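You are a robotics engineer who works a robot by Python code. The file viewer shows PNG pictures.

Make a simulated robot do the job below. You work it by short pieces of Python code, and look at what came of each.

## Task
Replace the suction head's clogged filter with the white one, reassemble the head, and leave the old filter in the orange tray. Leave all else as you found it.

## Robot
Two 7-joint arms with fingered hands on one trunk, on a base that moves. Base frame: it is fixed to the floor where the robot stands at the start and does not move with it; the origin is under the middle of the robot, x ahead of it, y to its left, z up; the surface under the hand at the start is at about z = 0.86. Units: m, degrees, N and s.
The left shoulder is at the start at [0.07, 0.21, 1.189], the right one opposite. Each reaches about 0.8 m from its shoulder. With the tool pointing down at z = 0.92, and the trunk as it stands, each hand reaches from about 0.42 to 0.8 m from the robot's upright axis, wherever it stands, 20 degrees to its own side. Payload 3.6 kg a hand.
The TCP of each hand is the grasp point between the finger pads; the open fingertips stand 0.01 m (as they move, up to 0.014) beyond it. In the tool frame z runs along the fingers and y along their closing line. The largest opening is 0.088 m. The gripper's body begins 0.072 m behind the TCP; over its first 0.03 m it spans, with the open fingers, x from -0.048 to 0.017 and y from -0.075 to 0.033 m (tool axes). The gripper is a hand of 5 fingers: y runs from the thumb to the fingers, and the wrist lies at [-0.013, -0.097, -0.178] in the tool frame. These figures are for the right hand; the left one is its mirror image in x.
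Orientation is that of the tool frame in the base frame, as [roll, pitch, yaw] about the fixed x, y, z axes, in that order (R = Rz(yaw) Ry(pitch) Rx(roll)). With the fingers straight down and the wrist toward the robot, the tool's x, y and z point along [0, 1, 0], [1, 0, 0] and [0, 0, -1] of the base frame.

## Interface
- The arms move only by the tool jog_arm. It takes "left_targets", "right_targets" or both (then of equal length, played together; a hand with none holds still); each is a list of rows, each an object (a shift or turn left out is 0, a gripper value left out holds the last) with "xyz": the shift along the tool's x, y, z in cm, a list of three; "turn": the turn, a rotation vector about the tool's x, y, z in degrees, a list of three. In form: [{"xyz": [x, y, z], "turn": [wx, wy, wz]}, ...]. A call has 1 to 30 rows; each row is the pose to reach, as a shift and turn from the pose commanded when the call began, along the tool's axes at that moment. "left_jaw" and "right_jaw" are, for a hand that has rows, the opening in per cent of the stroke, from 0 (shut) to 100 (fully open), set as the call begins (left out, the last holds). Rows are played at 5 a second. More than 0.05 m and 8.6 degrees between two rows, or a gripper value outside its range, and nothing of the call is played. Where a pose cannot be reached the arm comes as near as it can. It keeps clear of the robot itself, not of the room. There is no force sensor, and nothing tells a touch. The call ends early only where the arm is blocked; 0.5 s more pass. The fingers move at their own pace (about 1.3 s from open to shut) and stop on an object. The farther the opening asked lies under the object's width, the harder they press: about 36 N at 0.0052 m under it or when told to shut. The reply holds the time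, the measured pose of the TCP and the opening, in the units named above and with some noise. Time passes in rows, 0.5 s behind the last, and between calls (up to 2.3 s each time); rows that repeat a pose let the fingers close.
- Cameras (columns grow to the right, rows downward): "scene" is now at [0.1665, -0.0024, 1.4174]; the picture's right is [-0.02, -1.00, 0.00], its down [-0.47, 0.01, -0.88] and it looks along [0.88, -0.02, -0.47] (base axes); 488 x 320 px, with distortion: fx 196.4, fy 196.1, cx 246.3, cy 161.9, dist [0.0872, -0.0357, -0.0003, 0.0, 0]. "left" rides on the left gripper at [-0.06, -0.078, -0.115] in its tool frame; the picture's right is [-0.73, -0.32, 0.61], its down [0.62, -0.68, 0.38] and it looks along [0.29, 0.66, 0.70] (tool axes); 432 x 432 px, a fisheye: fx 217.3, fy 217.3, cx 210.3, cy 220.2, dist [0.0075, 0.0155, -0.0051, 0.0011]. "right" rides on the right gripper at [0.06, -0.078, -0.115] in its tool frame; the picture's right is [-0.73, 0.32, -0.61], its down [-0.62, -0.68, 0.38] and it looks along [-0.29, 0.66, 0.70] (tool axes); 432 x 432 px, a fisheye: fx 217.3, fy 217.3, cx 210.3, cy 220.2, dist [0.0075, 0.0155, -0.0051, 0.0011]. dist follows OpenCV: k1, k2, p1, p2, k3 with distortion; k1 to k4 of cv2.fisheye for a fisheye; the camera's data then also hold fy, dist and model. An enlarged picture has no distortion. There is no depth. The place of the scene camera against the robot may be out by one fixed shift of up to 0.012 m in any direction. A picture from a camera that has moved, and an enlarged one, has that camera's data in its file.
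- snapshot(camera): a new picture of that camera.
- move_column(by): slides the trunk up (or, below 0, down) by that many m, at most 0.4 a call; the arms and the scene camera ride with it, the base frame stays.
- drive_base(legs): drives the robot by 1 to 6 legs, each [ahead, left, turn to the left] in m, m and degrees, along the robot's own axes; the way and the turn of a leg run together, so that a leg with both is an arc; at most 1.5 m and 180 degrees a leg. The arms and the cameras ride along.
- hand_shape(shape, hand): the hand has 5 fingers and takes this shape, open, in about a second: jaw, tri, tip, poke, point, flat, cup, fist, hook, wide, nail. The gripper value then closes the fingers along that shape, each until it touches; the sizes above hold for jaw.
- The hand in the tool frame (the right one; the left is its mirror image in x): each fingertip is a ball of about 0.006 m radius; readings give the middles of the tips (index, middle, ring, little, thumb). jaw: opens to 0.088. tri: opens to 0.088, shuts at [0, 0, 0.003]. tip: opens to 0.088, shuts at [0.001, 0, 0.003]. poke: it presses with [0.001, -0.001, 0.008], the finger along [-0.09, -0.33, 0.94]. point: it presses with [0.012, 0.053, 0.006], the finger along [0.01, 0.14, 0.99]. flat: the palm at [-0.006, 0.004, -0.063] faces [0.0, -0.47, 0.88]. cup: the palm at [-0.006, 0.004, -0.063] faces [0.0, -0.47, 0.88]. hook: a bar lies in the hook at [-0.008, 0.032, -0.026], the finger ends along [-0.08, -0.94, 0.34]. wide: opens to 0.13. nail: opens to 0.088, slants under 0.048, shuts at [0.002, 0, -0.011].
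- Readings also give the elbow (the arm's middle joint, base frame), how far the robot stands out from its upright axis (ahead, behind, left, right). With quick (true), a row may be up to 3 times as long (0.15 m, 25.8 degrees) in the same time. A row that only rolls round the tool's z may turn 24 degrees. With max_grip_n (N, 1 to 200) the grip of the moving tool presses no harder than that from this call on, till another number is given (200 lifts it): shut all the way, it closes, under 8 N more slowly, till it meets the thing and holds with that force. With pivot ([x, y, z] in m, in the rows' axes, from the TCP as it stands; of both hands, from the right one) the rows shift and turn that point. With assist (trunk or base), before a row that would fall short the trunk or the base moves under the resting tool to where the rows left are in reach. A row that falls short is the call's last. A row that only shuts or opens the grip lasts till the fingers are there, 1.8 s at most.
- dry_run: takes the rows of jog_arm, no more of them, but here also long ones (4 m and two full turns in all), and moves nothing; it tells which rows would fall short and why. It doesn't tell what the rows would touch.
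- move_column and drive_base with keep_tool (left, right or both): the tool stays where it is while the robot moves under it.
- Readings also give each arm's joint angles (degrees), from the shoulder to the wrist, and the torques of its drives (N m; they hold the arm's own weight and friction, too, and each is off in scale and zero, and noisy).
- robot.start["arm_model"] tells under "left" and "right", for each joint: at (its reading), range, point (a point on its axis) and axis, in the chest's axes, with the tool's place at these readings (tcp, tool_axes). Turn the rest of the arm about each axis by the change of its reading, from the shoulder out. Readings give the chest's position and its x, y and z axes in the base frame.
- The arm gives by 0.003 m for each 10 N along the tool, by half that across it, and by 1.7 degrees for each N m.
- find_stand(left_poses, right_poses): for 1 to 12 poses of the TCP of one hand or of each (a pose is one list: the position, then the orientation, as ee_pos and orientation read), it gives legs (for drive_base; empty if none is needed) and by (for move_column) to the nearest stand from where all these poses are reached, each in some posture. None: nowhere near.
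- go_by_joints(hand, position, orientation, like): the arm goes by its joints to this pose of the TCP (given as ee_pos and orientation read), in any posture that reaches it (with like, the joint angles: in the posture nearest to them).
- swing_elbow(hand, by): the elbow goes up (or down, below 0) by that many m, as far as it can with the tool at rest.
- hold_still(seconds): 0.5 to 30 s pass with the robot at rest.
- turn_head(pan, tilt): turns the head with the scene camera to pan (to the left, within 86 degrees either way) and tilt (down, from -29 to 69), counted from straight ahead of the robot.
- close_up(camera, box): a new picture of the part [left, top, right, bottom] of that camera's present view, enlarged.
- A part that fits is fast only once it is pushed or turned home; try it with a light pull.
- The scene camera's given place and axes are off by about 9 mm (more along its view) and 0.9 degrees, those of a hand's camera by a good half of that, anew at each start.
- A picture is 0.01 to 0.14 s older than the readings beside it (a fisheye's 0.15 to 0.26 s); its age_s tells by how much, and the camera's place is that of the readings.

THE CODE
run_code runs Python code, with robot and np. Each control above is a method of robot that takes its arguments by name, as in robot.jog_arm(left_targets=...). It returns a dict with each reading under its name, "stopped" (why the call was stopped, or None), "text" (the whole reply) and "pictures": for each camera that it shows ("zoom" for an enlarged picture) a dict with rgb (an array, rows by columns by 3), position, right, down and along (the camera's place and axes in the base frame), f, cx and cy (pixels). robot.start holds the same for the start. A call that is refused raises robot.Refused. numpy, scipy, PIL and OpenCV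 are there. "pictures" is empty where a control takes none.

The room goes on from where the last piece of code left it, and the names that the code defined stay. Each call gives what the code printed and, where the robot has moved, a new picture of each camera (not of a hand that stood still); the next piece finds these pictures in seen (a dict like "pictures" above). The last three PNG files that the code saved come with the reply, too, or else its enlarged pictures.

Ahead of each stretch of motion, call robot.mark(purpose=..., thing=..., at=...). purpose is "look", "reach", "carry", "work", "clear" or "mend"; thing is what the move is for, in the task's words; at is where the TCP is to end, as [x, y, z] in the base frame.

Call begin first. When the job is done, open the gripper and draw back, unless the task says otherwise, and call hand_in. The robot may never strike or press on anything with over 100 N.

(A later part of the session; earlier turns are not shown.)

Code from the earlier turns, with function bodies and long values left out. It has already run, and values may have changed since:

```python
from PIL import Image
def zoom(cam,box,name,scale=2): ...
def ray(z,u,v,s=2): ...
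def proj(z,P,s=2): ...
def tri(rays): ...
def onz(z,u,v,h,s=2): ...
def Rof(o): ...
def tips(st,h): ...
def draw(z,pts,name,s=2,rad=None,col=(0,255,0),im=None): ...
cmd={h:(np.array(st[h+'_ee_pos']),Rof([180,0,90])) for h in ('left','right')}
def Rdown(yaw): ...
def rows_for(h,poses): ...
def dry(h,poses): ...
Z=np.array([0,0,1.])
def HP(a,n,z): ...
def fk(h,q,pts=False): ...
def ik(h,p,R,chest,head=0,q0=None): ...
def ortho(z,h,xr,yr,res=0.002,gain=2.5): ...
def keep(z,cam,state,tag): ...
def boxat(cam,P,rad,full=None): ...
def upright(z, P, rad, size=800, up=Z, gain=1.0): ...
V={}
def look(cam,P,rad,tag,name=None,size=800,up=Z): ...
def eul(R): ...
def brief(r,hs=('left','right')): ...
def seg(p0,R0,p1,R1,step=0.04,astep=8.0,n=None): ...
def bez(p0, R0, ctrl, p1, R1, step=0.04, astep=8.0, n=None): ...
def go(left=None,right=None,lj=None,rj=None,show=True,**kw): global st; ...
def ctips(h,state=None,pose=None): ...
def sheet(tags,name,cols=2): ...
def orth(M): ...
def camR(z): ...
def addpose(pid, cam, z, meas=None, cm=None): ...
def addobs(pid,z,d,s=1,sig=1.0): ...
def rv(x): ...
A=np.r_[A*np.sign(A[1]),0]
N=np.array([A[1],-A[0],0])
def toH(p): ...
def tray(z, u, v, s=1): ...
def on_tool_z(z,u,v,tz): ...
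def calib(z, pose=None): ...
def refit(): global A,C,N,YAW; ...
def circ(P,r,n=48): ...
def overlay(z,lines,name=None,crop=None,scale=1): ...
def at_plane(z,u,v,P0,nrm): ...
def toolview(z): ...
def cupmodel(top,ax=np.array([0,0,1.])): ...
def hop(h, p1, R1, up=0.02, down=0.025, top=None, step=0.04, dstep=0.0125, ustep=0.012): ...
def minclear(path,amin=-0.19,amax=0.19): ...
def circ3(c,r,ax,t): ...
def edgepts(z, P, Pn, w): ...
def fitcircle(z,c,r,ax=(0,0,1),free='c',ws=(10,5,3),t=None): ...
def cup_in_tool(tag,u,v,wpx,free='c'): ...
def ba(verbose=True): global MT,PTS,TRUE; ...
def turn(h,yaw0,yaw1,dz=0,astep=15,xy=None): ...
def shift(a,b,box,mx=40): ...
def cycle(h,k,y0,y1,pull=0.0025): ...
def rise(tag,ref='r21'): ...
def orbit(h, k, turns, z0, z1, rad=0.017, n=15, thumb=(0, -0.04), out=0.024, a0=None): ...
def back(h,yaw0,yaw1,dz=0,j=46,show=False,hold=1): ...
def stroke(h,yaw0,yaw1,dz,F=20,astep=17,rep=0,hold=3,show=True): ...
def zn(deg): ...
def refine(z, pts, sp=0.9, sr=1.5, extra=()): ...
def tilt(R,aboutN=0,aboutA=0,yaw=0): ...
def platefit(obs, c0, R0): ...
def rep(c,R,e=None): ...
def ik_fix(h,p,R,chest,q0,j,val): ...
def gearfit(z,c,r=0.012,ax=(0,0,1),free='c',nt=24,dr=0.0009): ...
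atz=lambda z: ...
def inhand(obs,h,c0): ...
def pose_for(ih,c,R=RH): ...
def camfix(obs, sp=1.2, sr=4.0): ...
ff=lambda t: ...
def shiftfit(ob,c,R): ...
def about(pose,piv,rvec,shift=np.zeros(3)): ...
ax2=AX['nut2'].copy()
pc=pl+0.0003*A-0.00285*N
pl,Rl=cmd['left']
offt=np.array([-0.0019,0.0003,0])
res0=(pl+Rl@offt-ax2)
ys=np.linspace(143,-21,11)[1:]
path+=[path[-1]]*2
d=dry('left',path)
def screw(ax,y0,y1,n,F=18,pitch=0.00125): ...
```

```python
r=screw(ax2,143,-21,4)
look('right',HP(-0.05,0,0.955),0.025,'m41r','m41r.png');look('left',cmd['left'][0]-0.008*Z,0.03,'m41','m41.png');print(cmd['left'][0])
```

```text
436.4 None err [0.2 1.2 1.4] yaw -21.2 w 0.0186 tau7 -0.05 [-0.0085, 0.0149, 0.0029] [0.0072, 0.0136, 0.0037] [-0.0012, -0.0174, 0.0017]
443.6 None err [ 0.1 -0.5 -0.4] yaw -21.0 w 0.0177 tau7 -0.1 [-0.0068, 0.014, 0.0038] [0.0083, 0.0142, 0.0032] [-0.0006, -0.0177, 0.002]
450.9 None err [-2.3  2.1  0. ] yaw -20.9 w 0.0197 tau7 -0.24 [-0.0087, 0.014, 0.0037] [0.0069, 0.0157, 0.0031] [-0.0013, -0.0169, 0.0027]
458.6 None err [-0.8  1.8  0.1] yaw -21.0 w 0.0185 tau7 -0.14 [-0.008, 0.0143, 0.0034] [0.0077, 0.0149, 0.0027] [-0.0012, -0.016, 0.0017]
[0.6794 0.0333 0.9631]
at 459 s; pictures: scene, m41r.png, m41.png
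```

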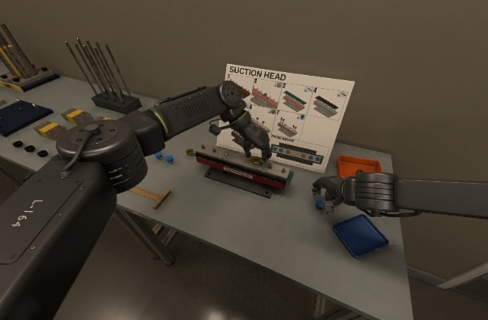

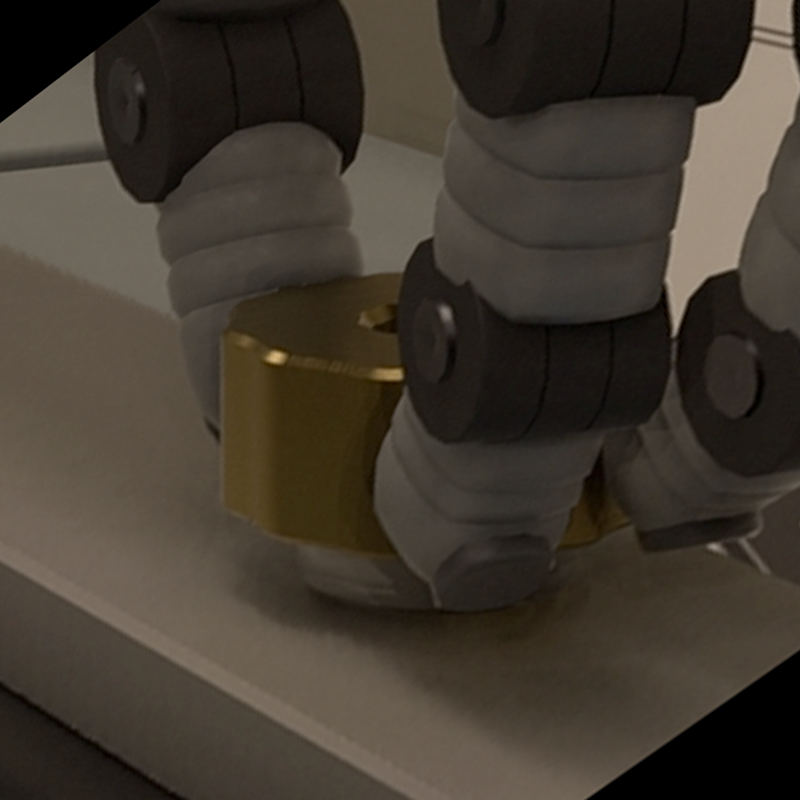

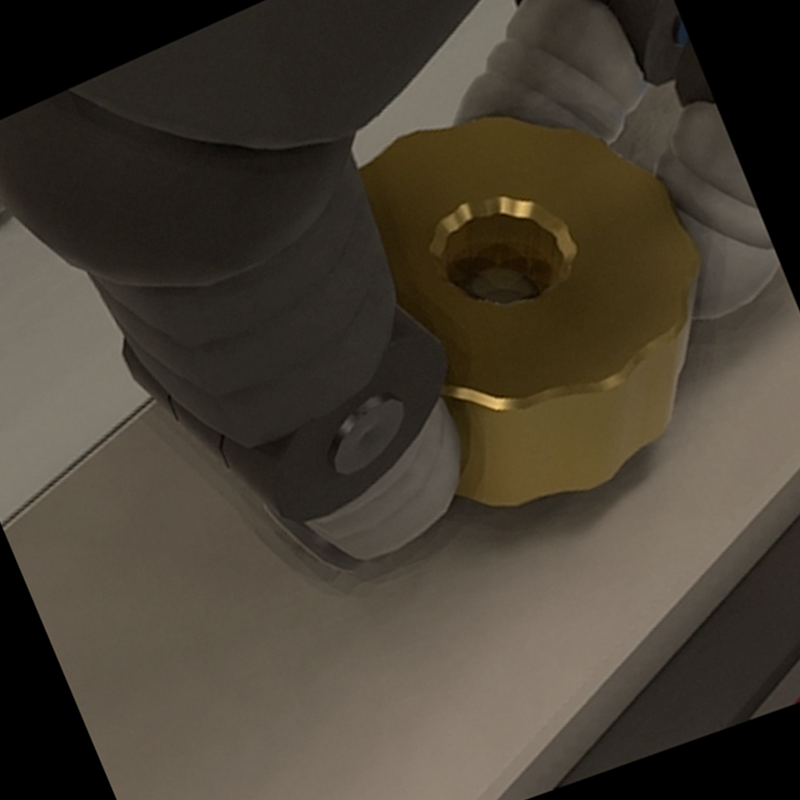

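```python
def rd(r):
    print(r['time'],r['stopped'],'err',np.round(1000*(np.array(r['left_ee_pos'])-cmd['left'][0]),1),'ori',r['left_orientation'],'w',r['left_width'],'tau',r['left_joint torques'][4:],r['left_fingertips'][0],r['left_fingertips'][1],r['left_fingertips'][4])
r=go(left=[cmd['left']]+turn('left',-21,143,dz=0.0003,astep=21.5,xy=ax2[:2]),lj=46,show=False)
r=stroke('left',143,-21,-0.0005,F=22,astep=15,rep=2,show=False);rd(r)
look('right',HP(-0.05,0,0.955),0.025,'m42r','m42r.png');look('left',cmd['left'][0]-0.008*Z,0.03,'m42','m42.png');print(cmd['left'][0])
```

```text
466.5 None err [1.5 0.1 1.3] ori [179.5, -0.1, -21.0] w 0.018 tau [0.55, 0.45, -0.09] [-0.008, 0.0146, 0.0032] [0.0085, 0.0152, 0.003] [-0.0014, -0.0172, 0.002]
[0.6794 0.0333 0.9629]
at 466 s; pictures: scene, m42r.png, m42.png
```

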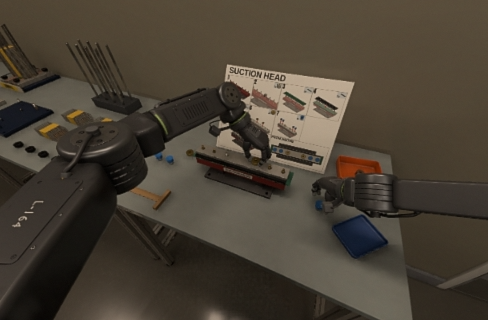

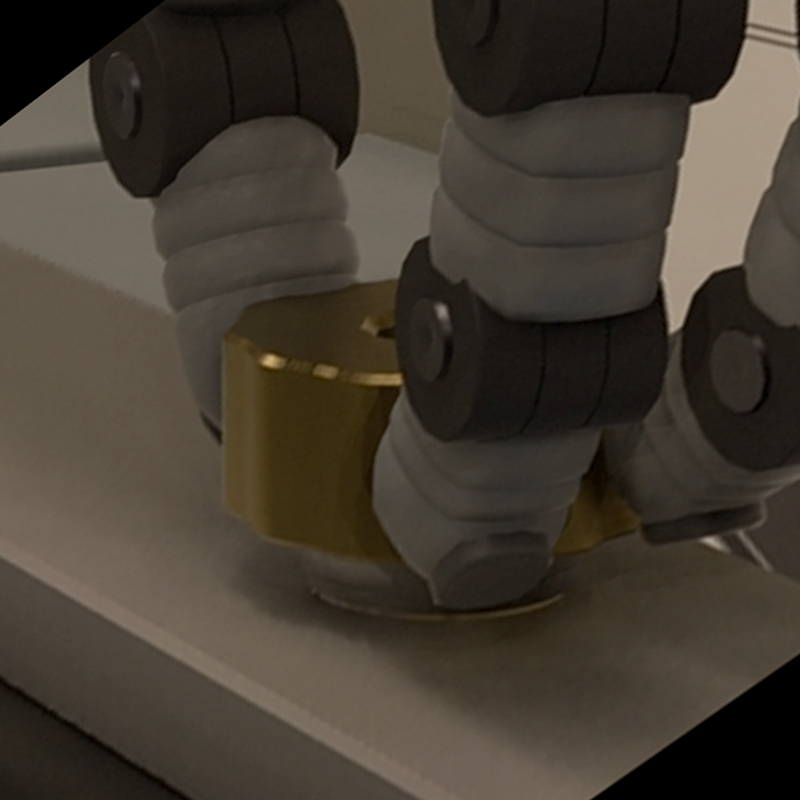

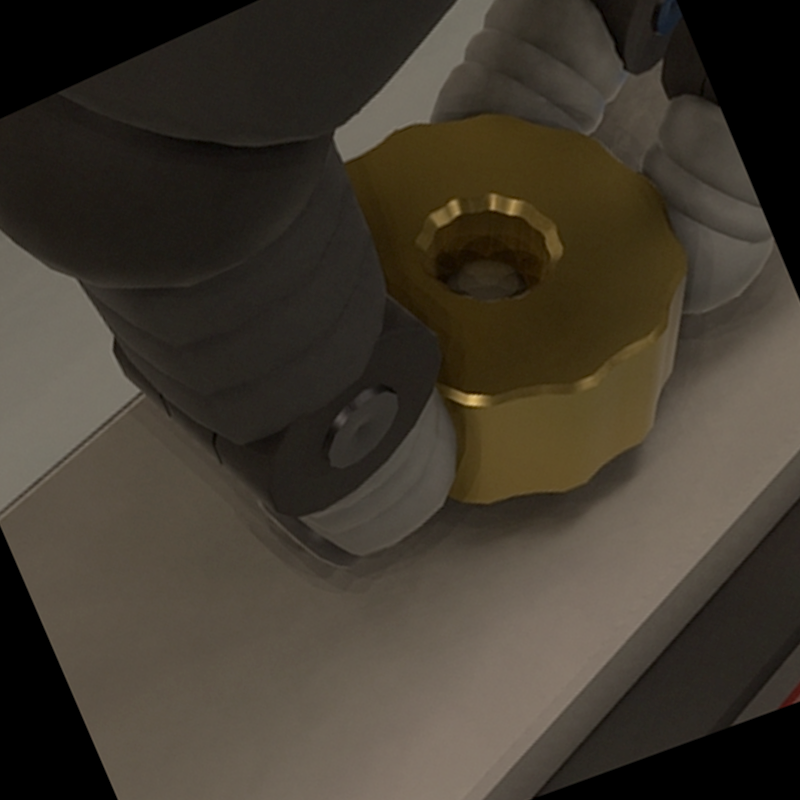

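```python
r=go(left=[cmd['left']]+turn('left',-21,105,dz=0.0001,astep=21.5,xy=ax2[:2]),lj=46,show=False)
r=go(left=[cmd['left']]*4,lj=0,max_grip_n=28,show=False);rd(r)
look('left',cmd['left'][0]-0.008*Z,0.03,'m43a','m43a.png')
p=turn('left',105,65,dz=-0.0001,astep=10);r=go(left=p+[p[-1]]*2,max_grip_n=28,show=False);rd(r)
look('left',cmd['left'][0]-0.008*Z,0.03,'m43b','m43b.png');look('right',HP(-0.05,0,0.955),0.025,'m43r','m43r.png')
```

```text
471.7 None err [-0.9  0.4 -0.8] ori [179.8, -0.2, 104.9] w 0.0177 tau [-0.24, 0.02, -0.05] [-0.0081, 0.0151, 0.0021] [0.0079, 0.016, 0.0035] [0.0, -0.0164, 0.0018]
473.5 None err [-0.4  0.8  1. ] ori [180.0, 0.2, 64.7] w 0.0104 tau [-0.47, 0.91, 0.11] [-0.0098, 0.0089, 0.0025] [0.008, 0.0103, 0.0032] [-0.0029, -0.0132, 0.0021]
at 473 s; pictures: scene, left, m43a.png, m43b.png, m43r.png
```

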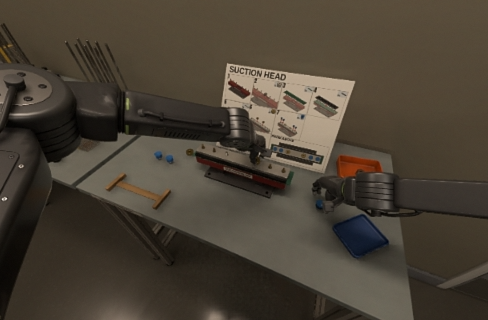

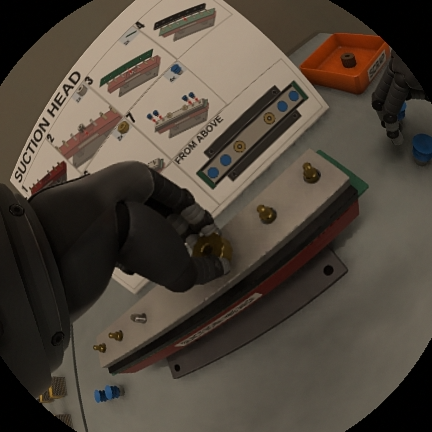

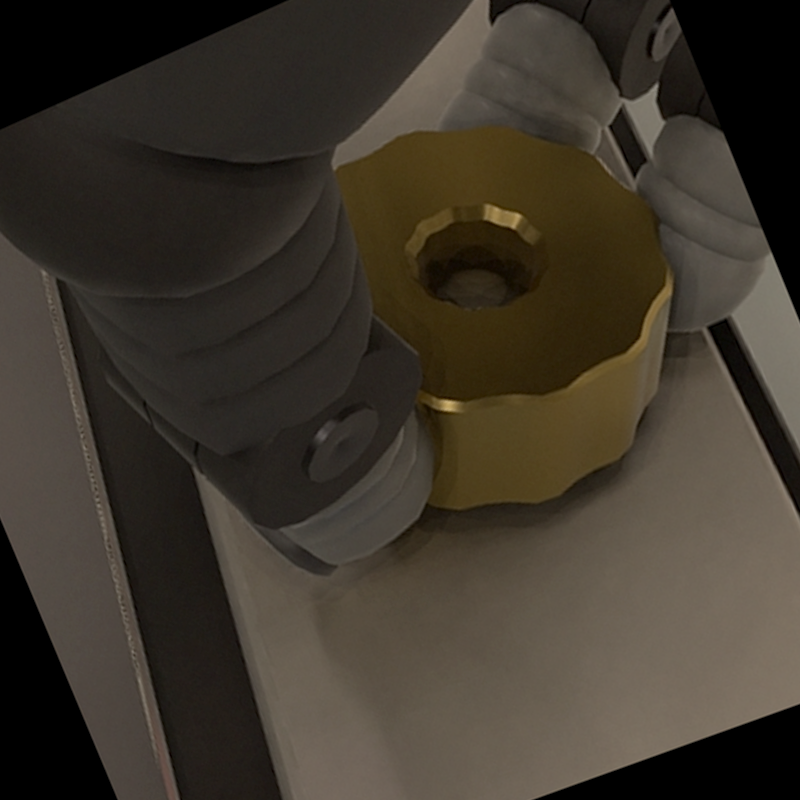

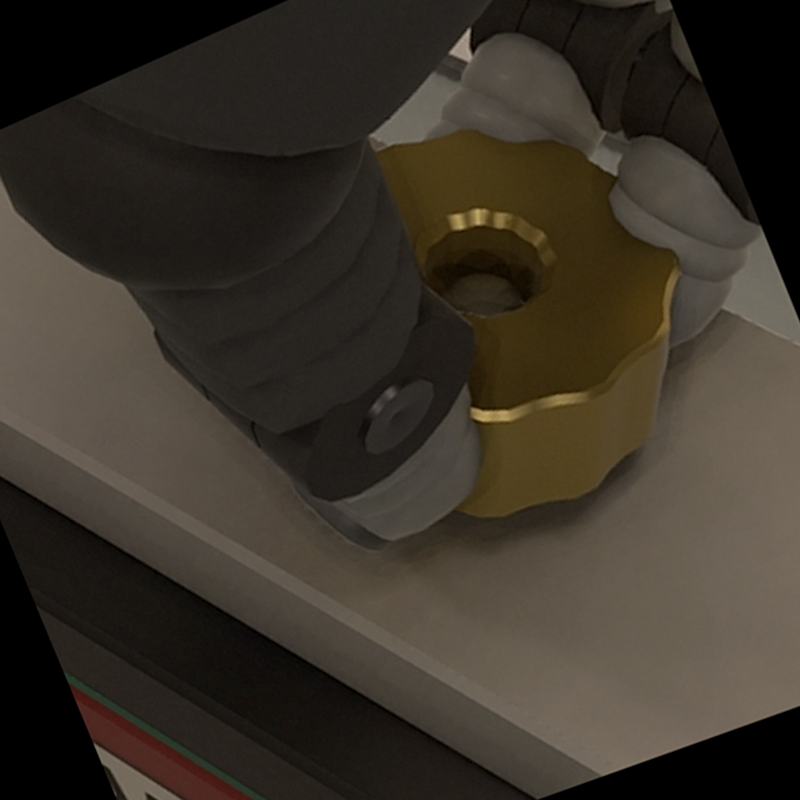

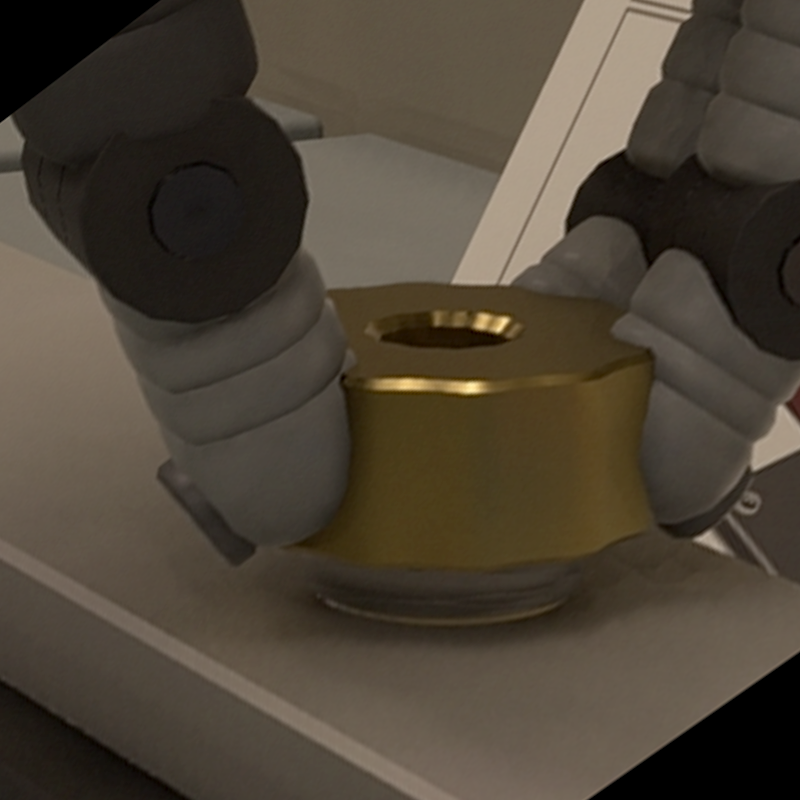

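```python
from scipy.ndimage import map_coordinates
def topview(tag,tz=-0.003,c=(0,0),rad=0.018,size=500):
    z=toolview(V[tag]);g=np.linspace(-rad,rad,size);X,Y=np.meshgrid(g,g)
    P=np.c_[X.ravel()+c[0],Y.ravel()+c[1],np.full(X.size,tz)];uv=proj(z,P,1)
    return np.stack([map_coordinates(V[tag]['rgb'][...,k].astype(float),[uv[:,1],uv[:,0]],order=1).reshape(size,size) for k in range(3)],-1)
def polar(tag,uc,vc,tz=-0.003,r0=0.003,r1=0.016):
    c=on_tool_z(V[tag],uc,vc,tz);z=toolview(V[tag])
    th=np.radians(np.arange(0,360,0.3));rr=np.linspace(r1,r0,200);T,Rr=np.meshgrid(th,rr)
    P=np.c_[c[0]+Rr.ravel()*np.cos(T.ravel()),c[1]+Rr.ravel()*np.sin(T.ravel()),np.full(T.size,tz)];uv=proj(z,P,1)
    im=np.stack([map_coordinates(V[tag]['rgb'][...,k].astype(float),[uv[:,1],uv[:,0]],order=1).reshape(T.shape) for k in range(3)],-1)
    im=np.clip(im*1.8,0,255);im[:12,::100]=255
    return im.astype(np.uint8)
Image.fromarray(np.vstack([polar('m42',490,245),polar('m43a',477,256),polar('m43b',486,262)])).save('pol.png')
```

```text
at 473 s; pictures: pol.png
```

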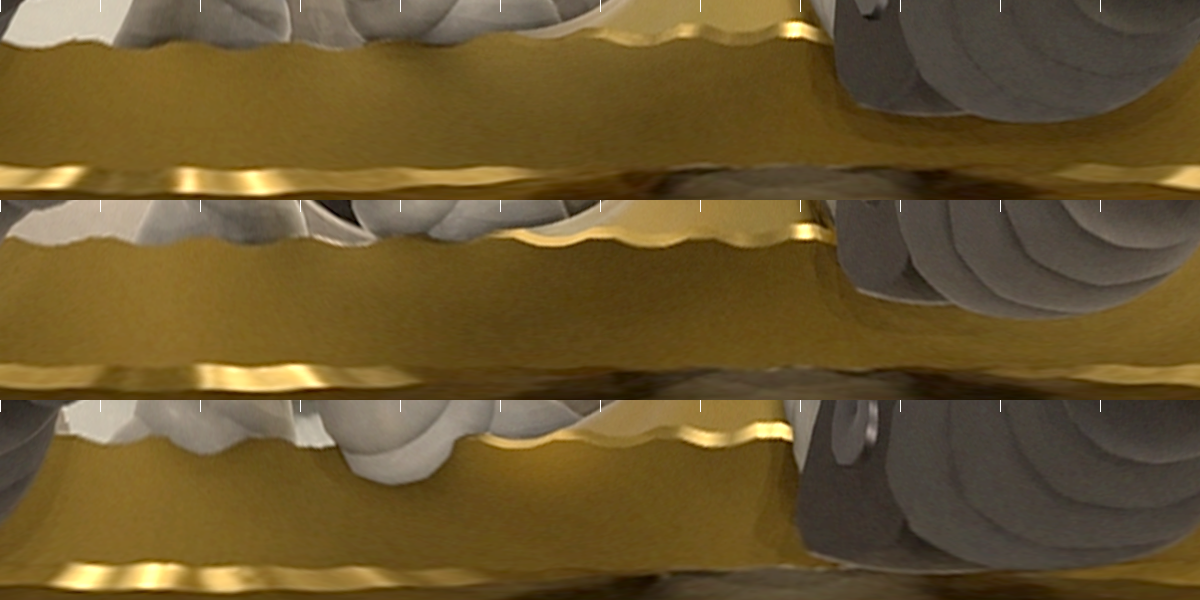

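```python
import cv2
def align(a,b,box):
    x0,y0,x1,y1=box;g=lambda t:cv2.cvtColor(V[t]['rgb'],cv2.COLOR_RGB2GRAY).astype(np.float32)
    M=np.eye(2,3,dtype=np.float32);m=np.zeros((800,800),np.uint8);m[y0:y1,x0:x1]=255
    cc,M=cv2.findTransformECC(g(a),g(b),M,cv2.MOTION_TRANSLATION,(3,200,1e-6),m,5);return M[:,2]
for t in ('m41r','m42r','m43r'):
    im=V[t]['rgb'].astype(float).mean(2)
    # plate's front edge (bright line) in a column far from the nut, and the collar's lower edge
    col=im[:,20:40].mean(1);e1=540+np.argmax(np.gradient(col)[540:600])
    col=im[:,400:425].mean(1);print(t,'plate edge',e1,np.round(col[596:634:2]).astype(int))
Image.fromarray(np.vstack([np.clip(cv2.resize(V[t]['rgb'][520:660,250:650],None,fx=2.5,fy=2.5,interpolation=cv2.INTER_CUBIC)*1.0*2,0,255).astype(np.uint8) for t in ('m41r','m42r','m43r')])).save('cmp.png')
print([k for k in V if V[k].get('cam')=='right'][:80])
```

```text
m41r plate edge 560 [36 36 35 35 35 34 27 19 19 22 23 23 24 25 27 29 31 34 36]
m42r plate edge 553 [33 32 32 33 33 32 30 29 31 39 46 43 35 32 33 35 37 38 39]
m43r plate edge 553 [33 32 37 39 36 33 33 34 35 35 38 49 56 51 40 34 36 39 41]
['r1R', 'r1L', 'r2R', 'r2L', 'r2Lth', 'r2Lim', 'r2Rth', 'r2Rim', 'r3', 'r4', 'r4R', 'r4L', 'r5', 'r6', 'r7', 'r8', 'r9', 'r10', 'r15n', 'r16', 'r16R', 'r18', 'r19', 'r20', 'r21', 'r22_0', 'r22_1', 'r23_0', 'r23_1', 'r23_2', 'r24', 'r25', 'r26', 'r27', 'r28', 'r29', 'r30', 'r31', 'r32', 'r33', 'r34', 'r35', 'r36', 'r38', 'r38R', 'r40', 'r40R', 'r41', 'r41R', 'r42R', 'r43', 'r45', 'r46', 'r46R', 'r47', 'r47R', 'r48R', 'r51', 'r51R', 'r52', 'r53', 'r53R', 'r54', 'r55', 'r56F', 'r57', 'r58', 'r59', 'r60', 'r61', 'r62', 'r63', 'r64', 'r65', 'r66', 'm1', 'm5r', 'm6f', 'm9r', 'm10r']
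at 473 s; pictures: cmp.png
```

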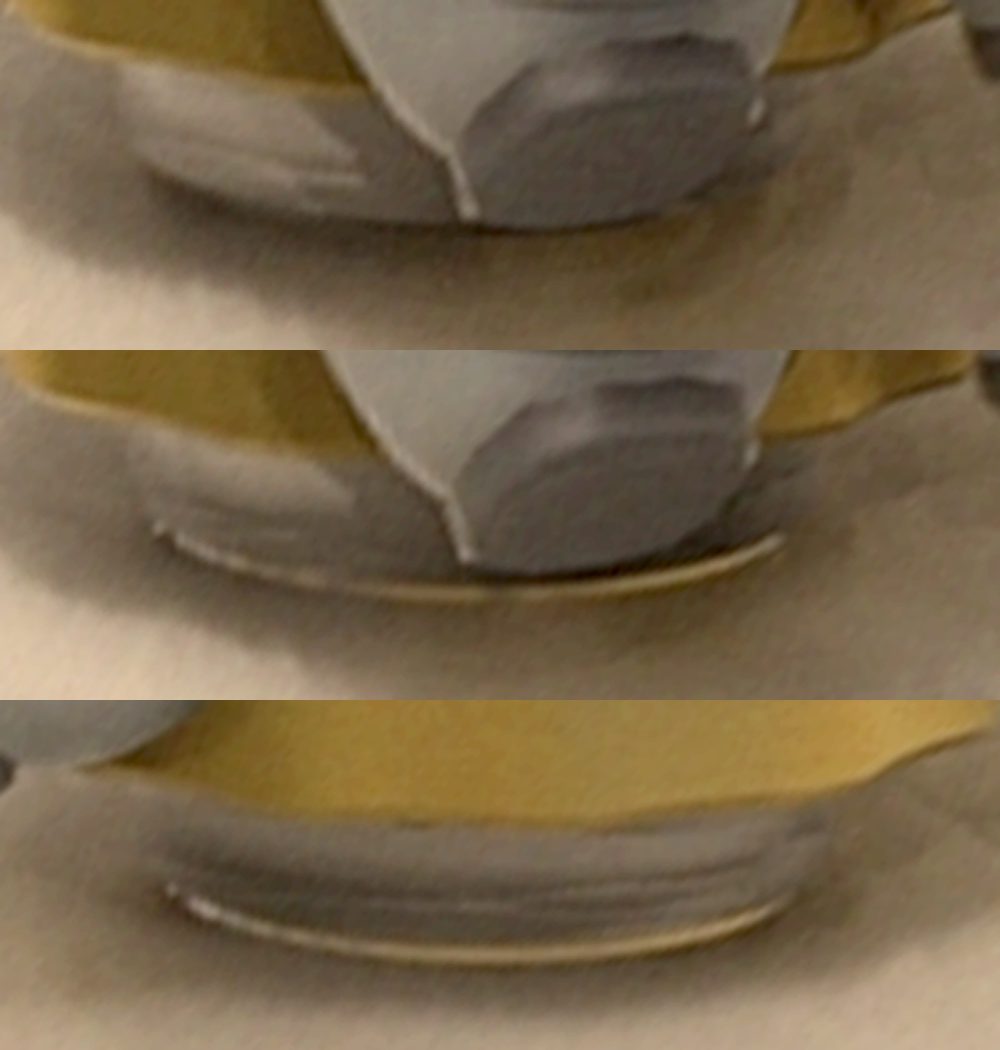

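```python
p=turn('left',65,43,dz=0,astep=7.5);r=go(left=p+[p[-1]]*3,max_grip_n=28,show=False);rd(r)
look('left',cmd['left'][0]-0.008*Z,0.03,'m44','m44.png');look('right',HP(-0.05,0,0.955),0.025,'m44r','m44r.png')
```

```text
475.3 None err [-0.7  1.2  0.7] ori [179.9, -0.3, 42.8] w 0.0097 tau [-0.26, 1.98, 0.23] [-0.0059, 0.0105, 0.0023] [0.0096, 0.0091, 0.003] [-0.0044, -0.0126, 0.0022]
at 475 s; pictures: scene, left, m44.png, m44r.png
```

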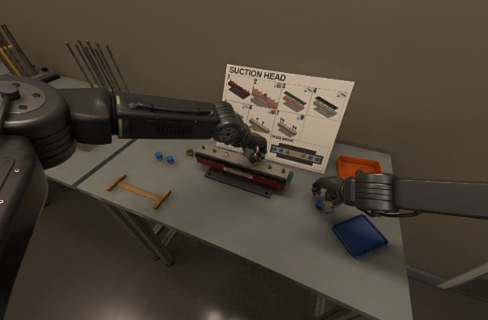

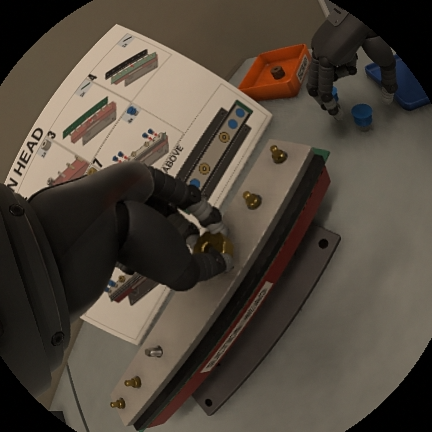

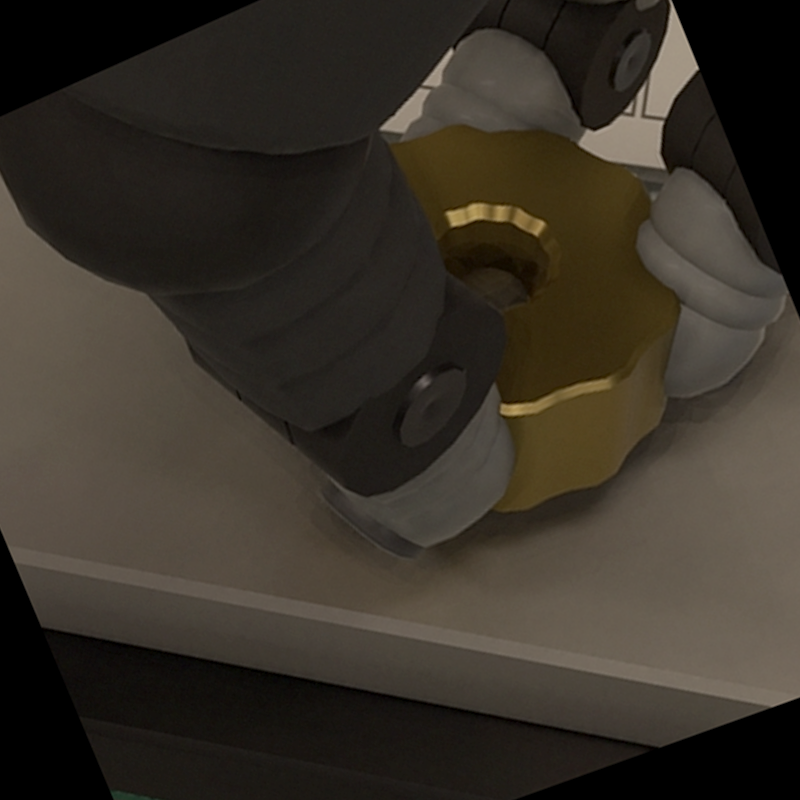

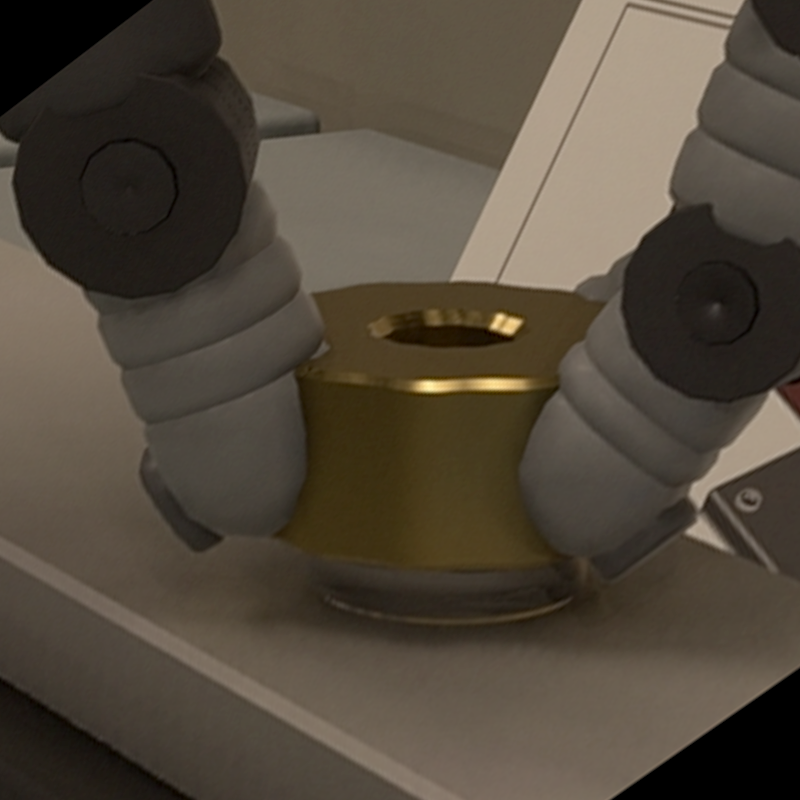

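```python
Image.fromarray(np.vstack([polar('m43a',477,256),polar('m43b',486,262),polar('m44',488,258)])).save('pol.png')
Image.fromarray(np.vstack([np.clip(cv2.resize(V[t]['rgb'][290:420,250:670],None,fx=2.5,fy=2.5,interpolation=cv2.INTER_CUBIC)*1.0*1.6,0,255).astype(np.uint8) for t in ('m42r','m43r','m44r')])).save('cmp.png')
```

```text
at 475 s; pictures: pol.png, cmp.png
```

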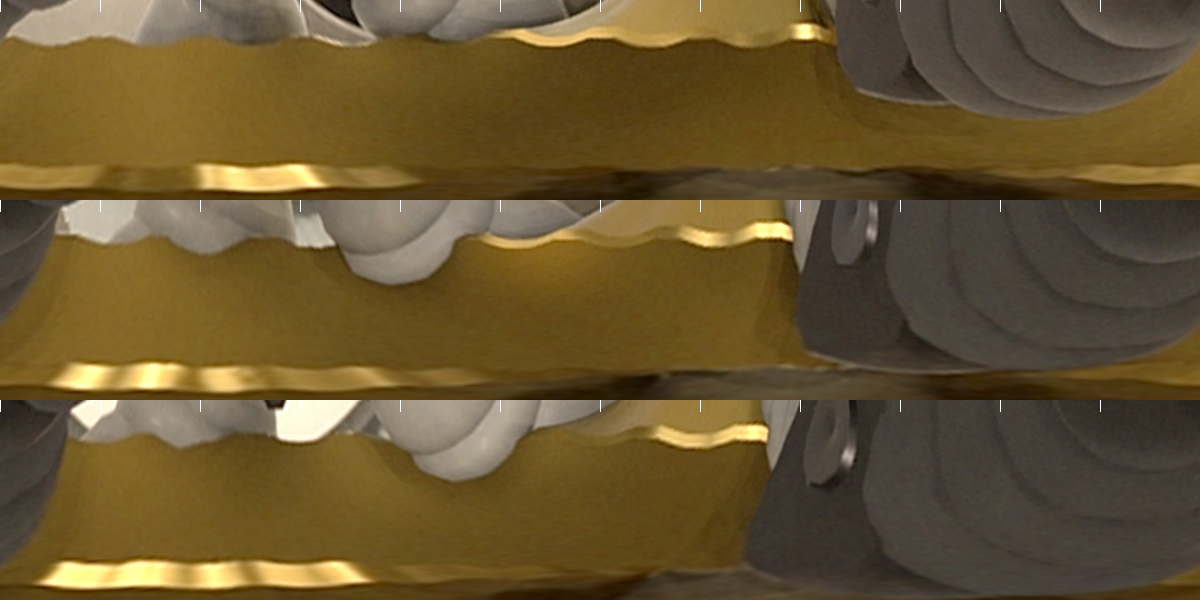

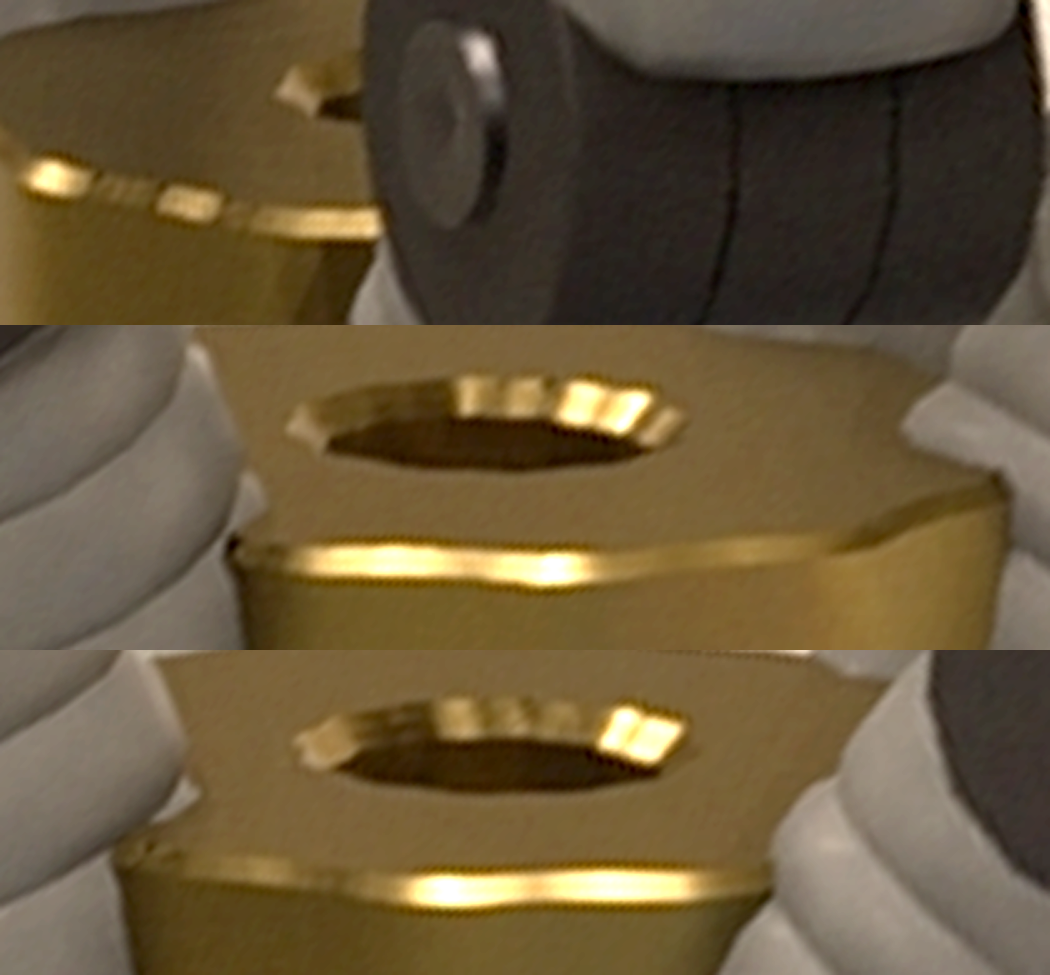

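```python
r=go(left=[cmd['left']]*2+turn('left',43,103,dz=0,astep=20,xy=ax2[:2]),lj=46,show=False)
r=go(left=[cmd['left']]*4,lj=0,max_grip_n=22,show=False);rd(r)
look('left',cmd['left'][0]-0.008*Z,0.03,'m45a','m45a.png')
p=turn('left',103,81,dz=0,astep=7.5);r=go(left=p+[p[-1]]*2,max_grip_n=22,show=False);rd(r)
look('left',cmd['left'][0]-0.008*Z,0.03,'m45b','m45b.png');look('right',HP(-0.05,0,0.955),0.025,'m45r','m45r.png')
```

```text
480.0 None err [ 0.9 -0.6  0.7] ori [179.7, -0.1, 103.1] w 0.0191 tau [-0.22, -0.09, -0.06] [-0.0078, 0.0152, 0.0042] [0.0071, 0.0158, 0.0029] [-0.0012, -0.0175, 0.0014]
482.4 None err [ 0.7 -0.6  0.9] ori [179.9, -0.4, 81.0] w 0.0185 tau [-0.78, -0.12, -0.09] [-0.0077, 0.0136, 0.0039] [0.008, 0.0149, 0.003] [-0.0012, -0.0175, 0.0014]
at 482 s; pictures: scene, left, m45a.png, m45b.png, m45r.png
```

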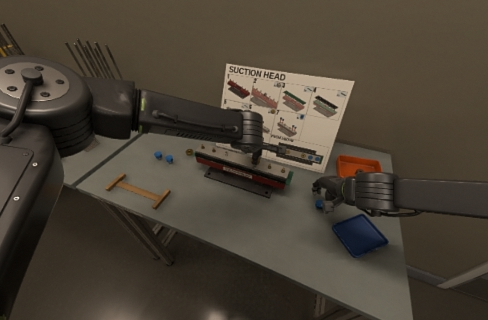

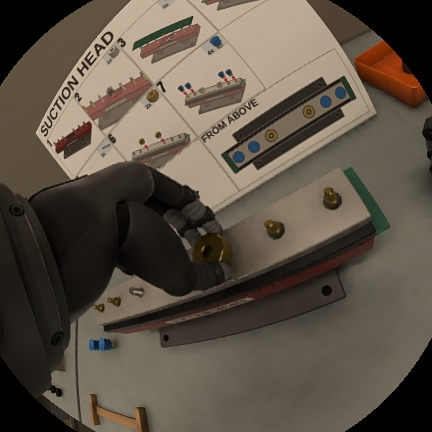

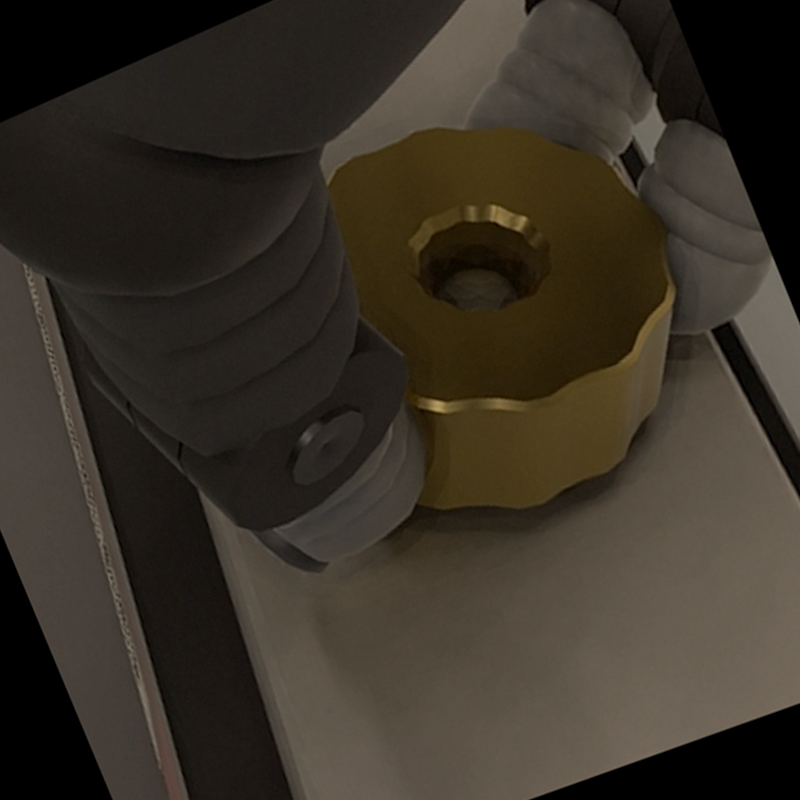

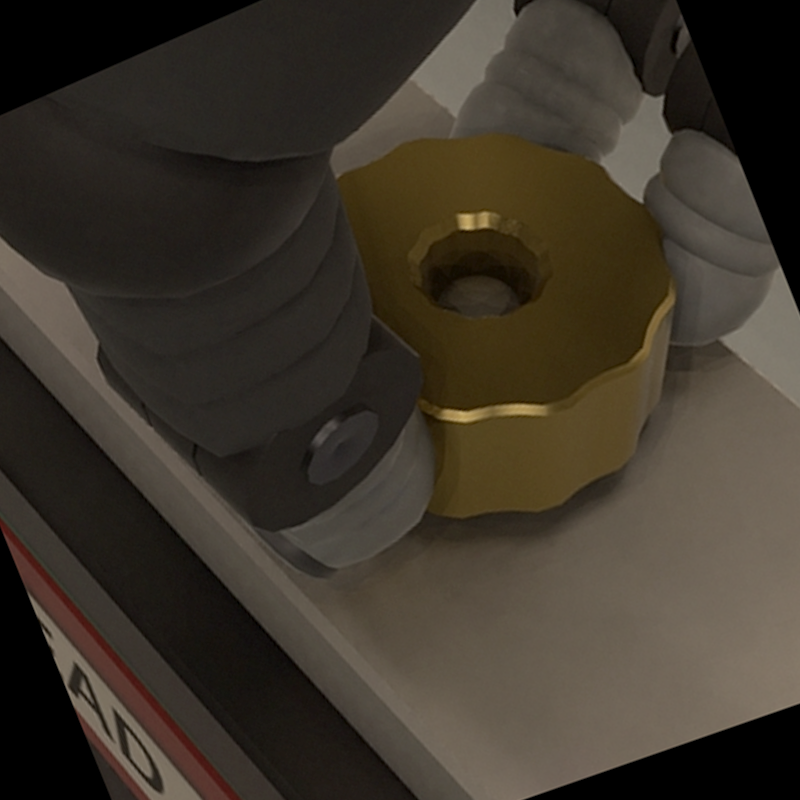

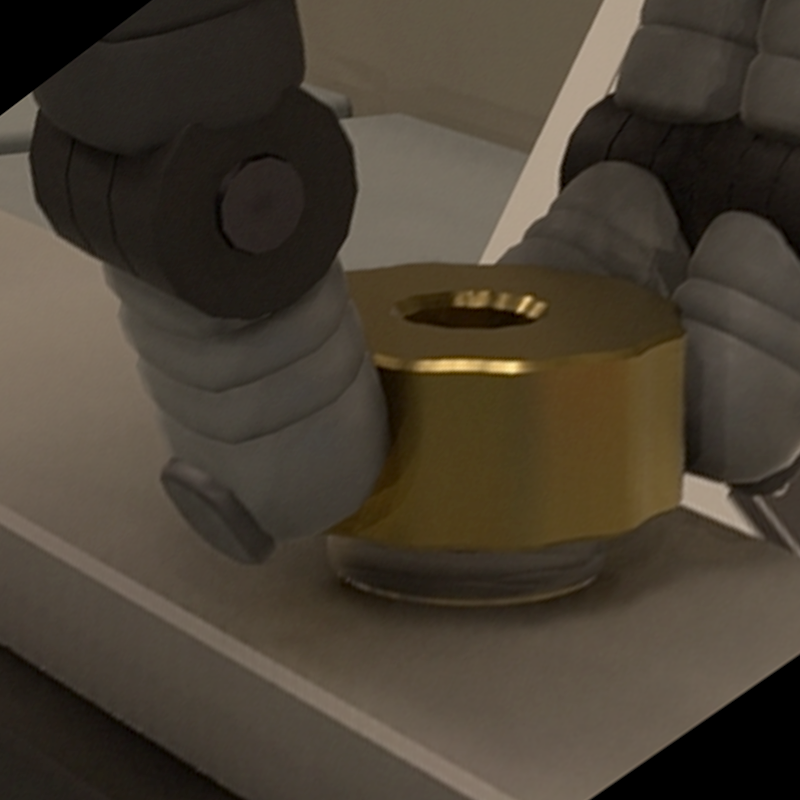

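```python
Image.fromarray(np.vstack([polar('m44',488,258),polar('m45a',479,258),polar('m45b',480,264)])).save('pol.png')
```

```text
at 482 s; pictures: pol.png
```

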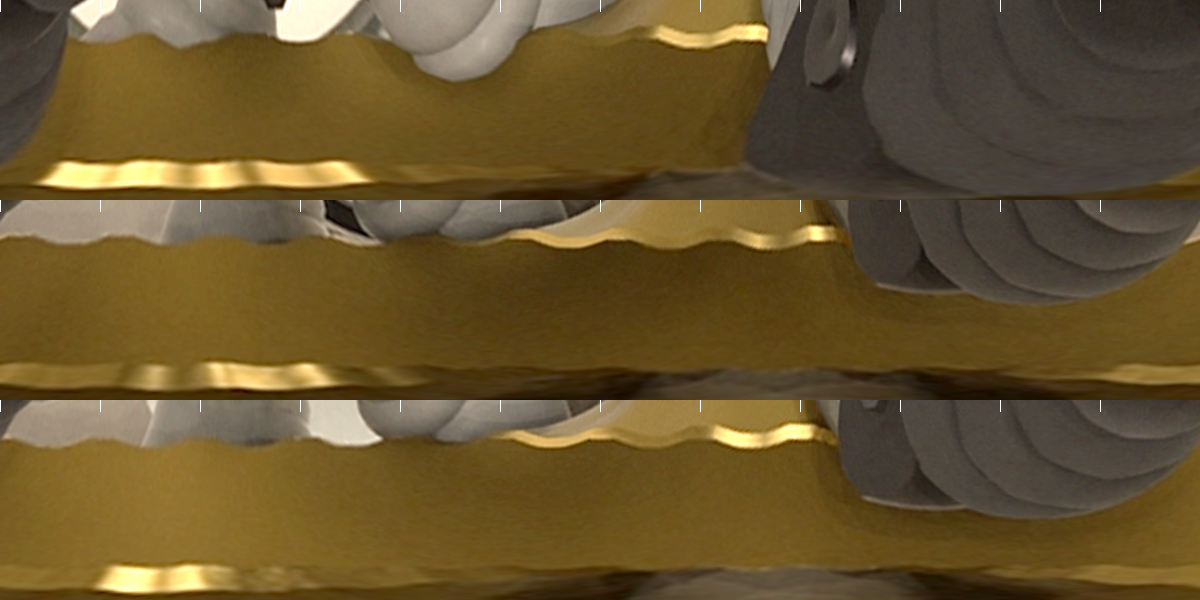

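```python
ims=[polar('m45b',480,264)]
p=turn('left',81,41,dz=-0.0001,astep=10);r=go(left=p+[p[-1]]*2,max_grip_n=22,show=False);rd(r)
look('left',cmd['left'][0]-0.008*Z,0.03,'m46','m46.png');look('right',HP(-0.05,0,0.955),0.025,'m46r','m46r.png')
ims.append(polar('m46',482,260));Image.fromarray(np.vstack(ims)).save('pol.png')
```

```text
484.6 None err [ 0.3  0.1 -0.3] ori [179.9, 0.2, 41.5] w 0.018 tau [-0.14, 0.86, -0.15] [-0.0078, 0.0134, 0.0033] [0.0071, 0.0152, 0.0021] [-0.0024, -0.0173, 0.0024]
at 485 s; pictures: scene, left, m46.png, m46r.png, pol.png
```

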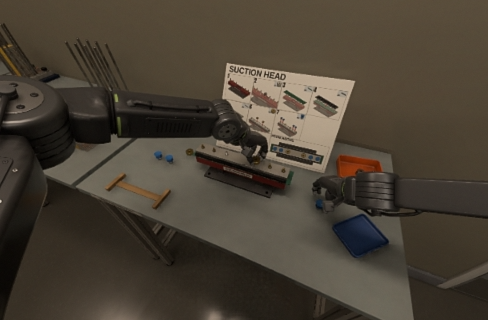

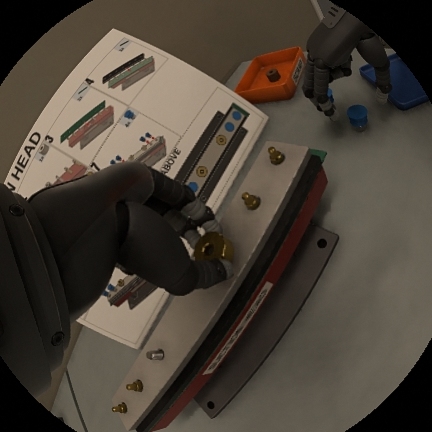

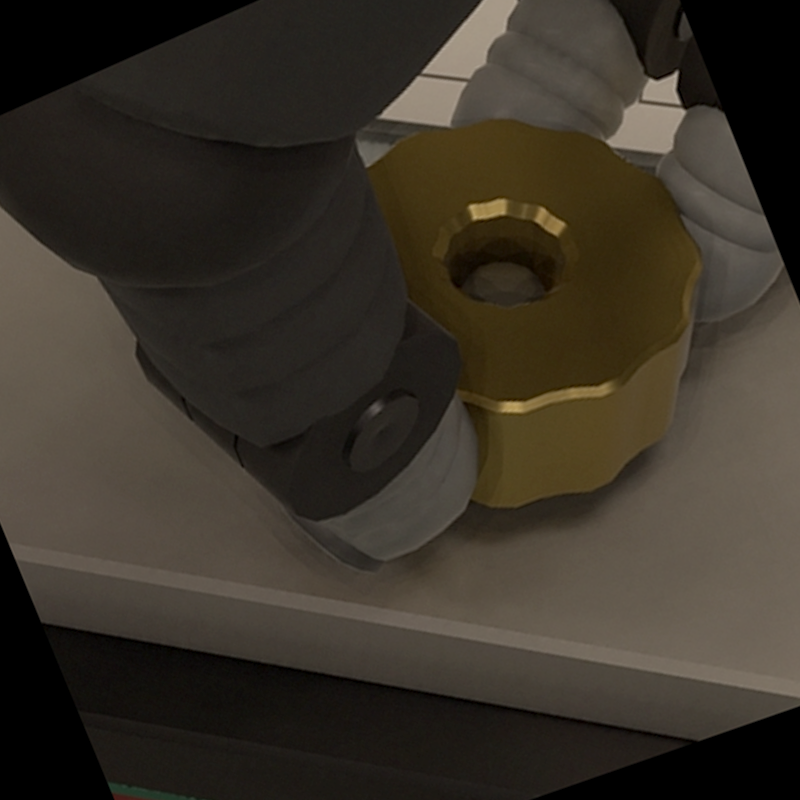

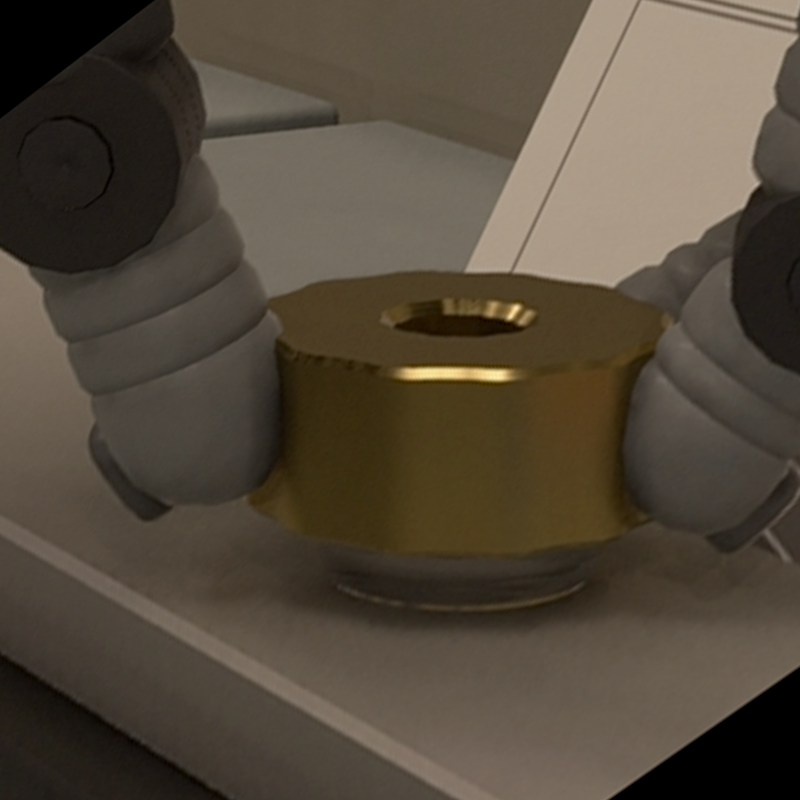

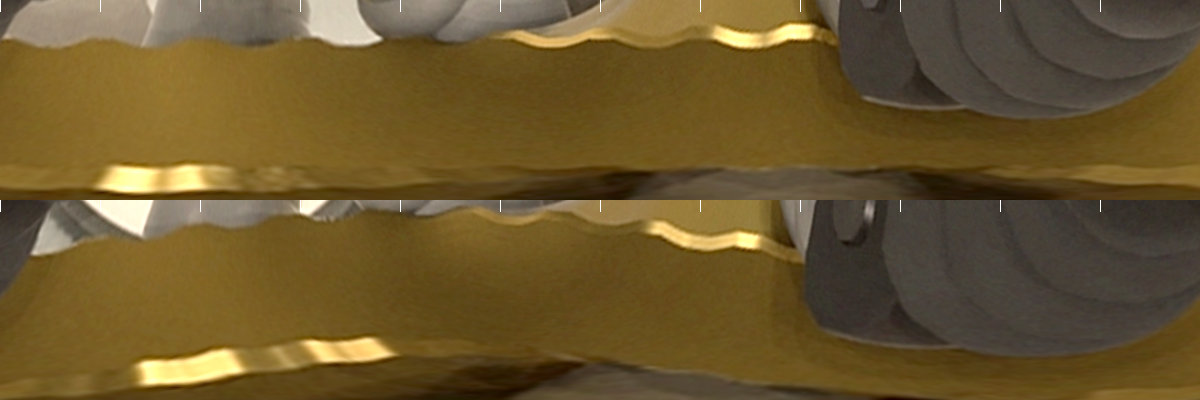

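```python
Image.fromarray(np.vstack([polar('m45a',479,258),polar('m45b',480,264),polar('m46',505,252)])).save('pol.png')
# the nut's height against the plate's front edge in the side views
def edge_y(im,x0,x1,y0,y1,sign=1):
    col=im[:,x0:x1].mean(1);g=sign*np.gradient(cv2.GaussianBlur(col[:,None],(1,0),1.2).ravel());i=y0+np.argmax(g[y0:y1]);a,b,c_=g[i-1:i+2];return i+0.5*(a-c_)/(a-2*b+c_)
for t,(hx,hy) in dict(m43r=(444,329),m44r=(447,328),m45r=(470,308),m46r=(460,317)).items():
    w=calib(V[t]);print(t,np.round(proj(w,np.array([HP(-0.05,0,0.9663),HP(-0.05,0,0.9487)]),1)).tolist(),(hx,hy))
```

```text
m43r [[461.0, 316.0], [457.0, 579.0]] (444, 329)
m44r [[460.0, 316.0], [457.0, 579.0]] (447, 328)
m45r [[461.0, 315.0], [458.0, 578.0]] (470, 308)
m46r [[461.0, 316.0], [457.0, 579.0]] (460, 317)
at 485 s; pictures: pol.png
```

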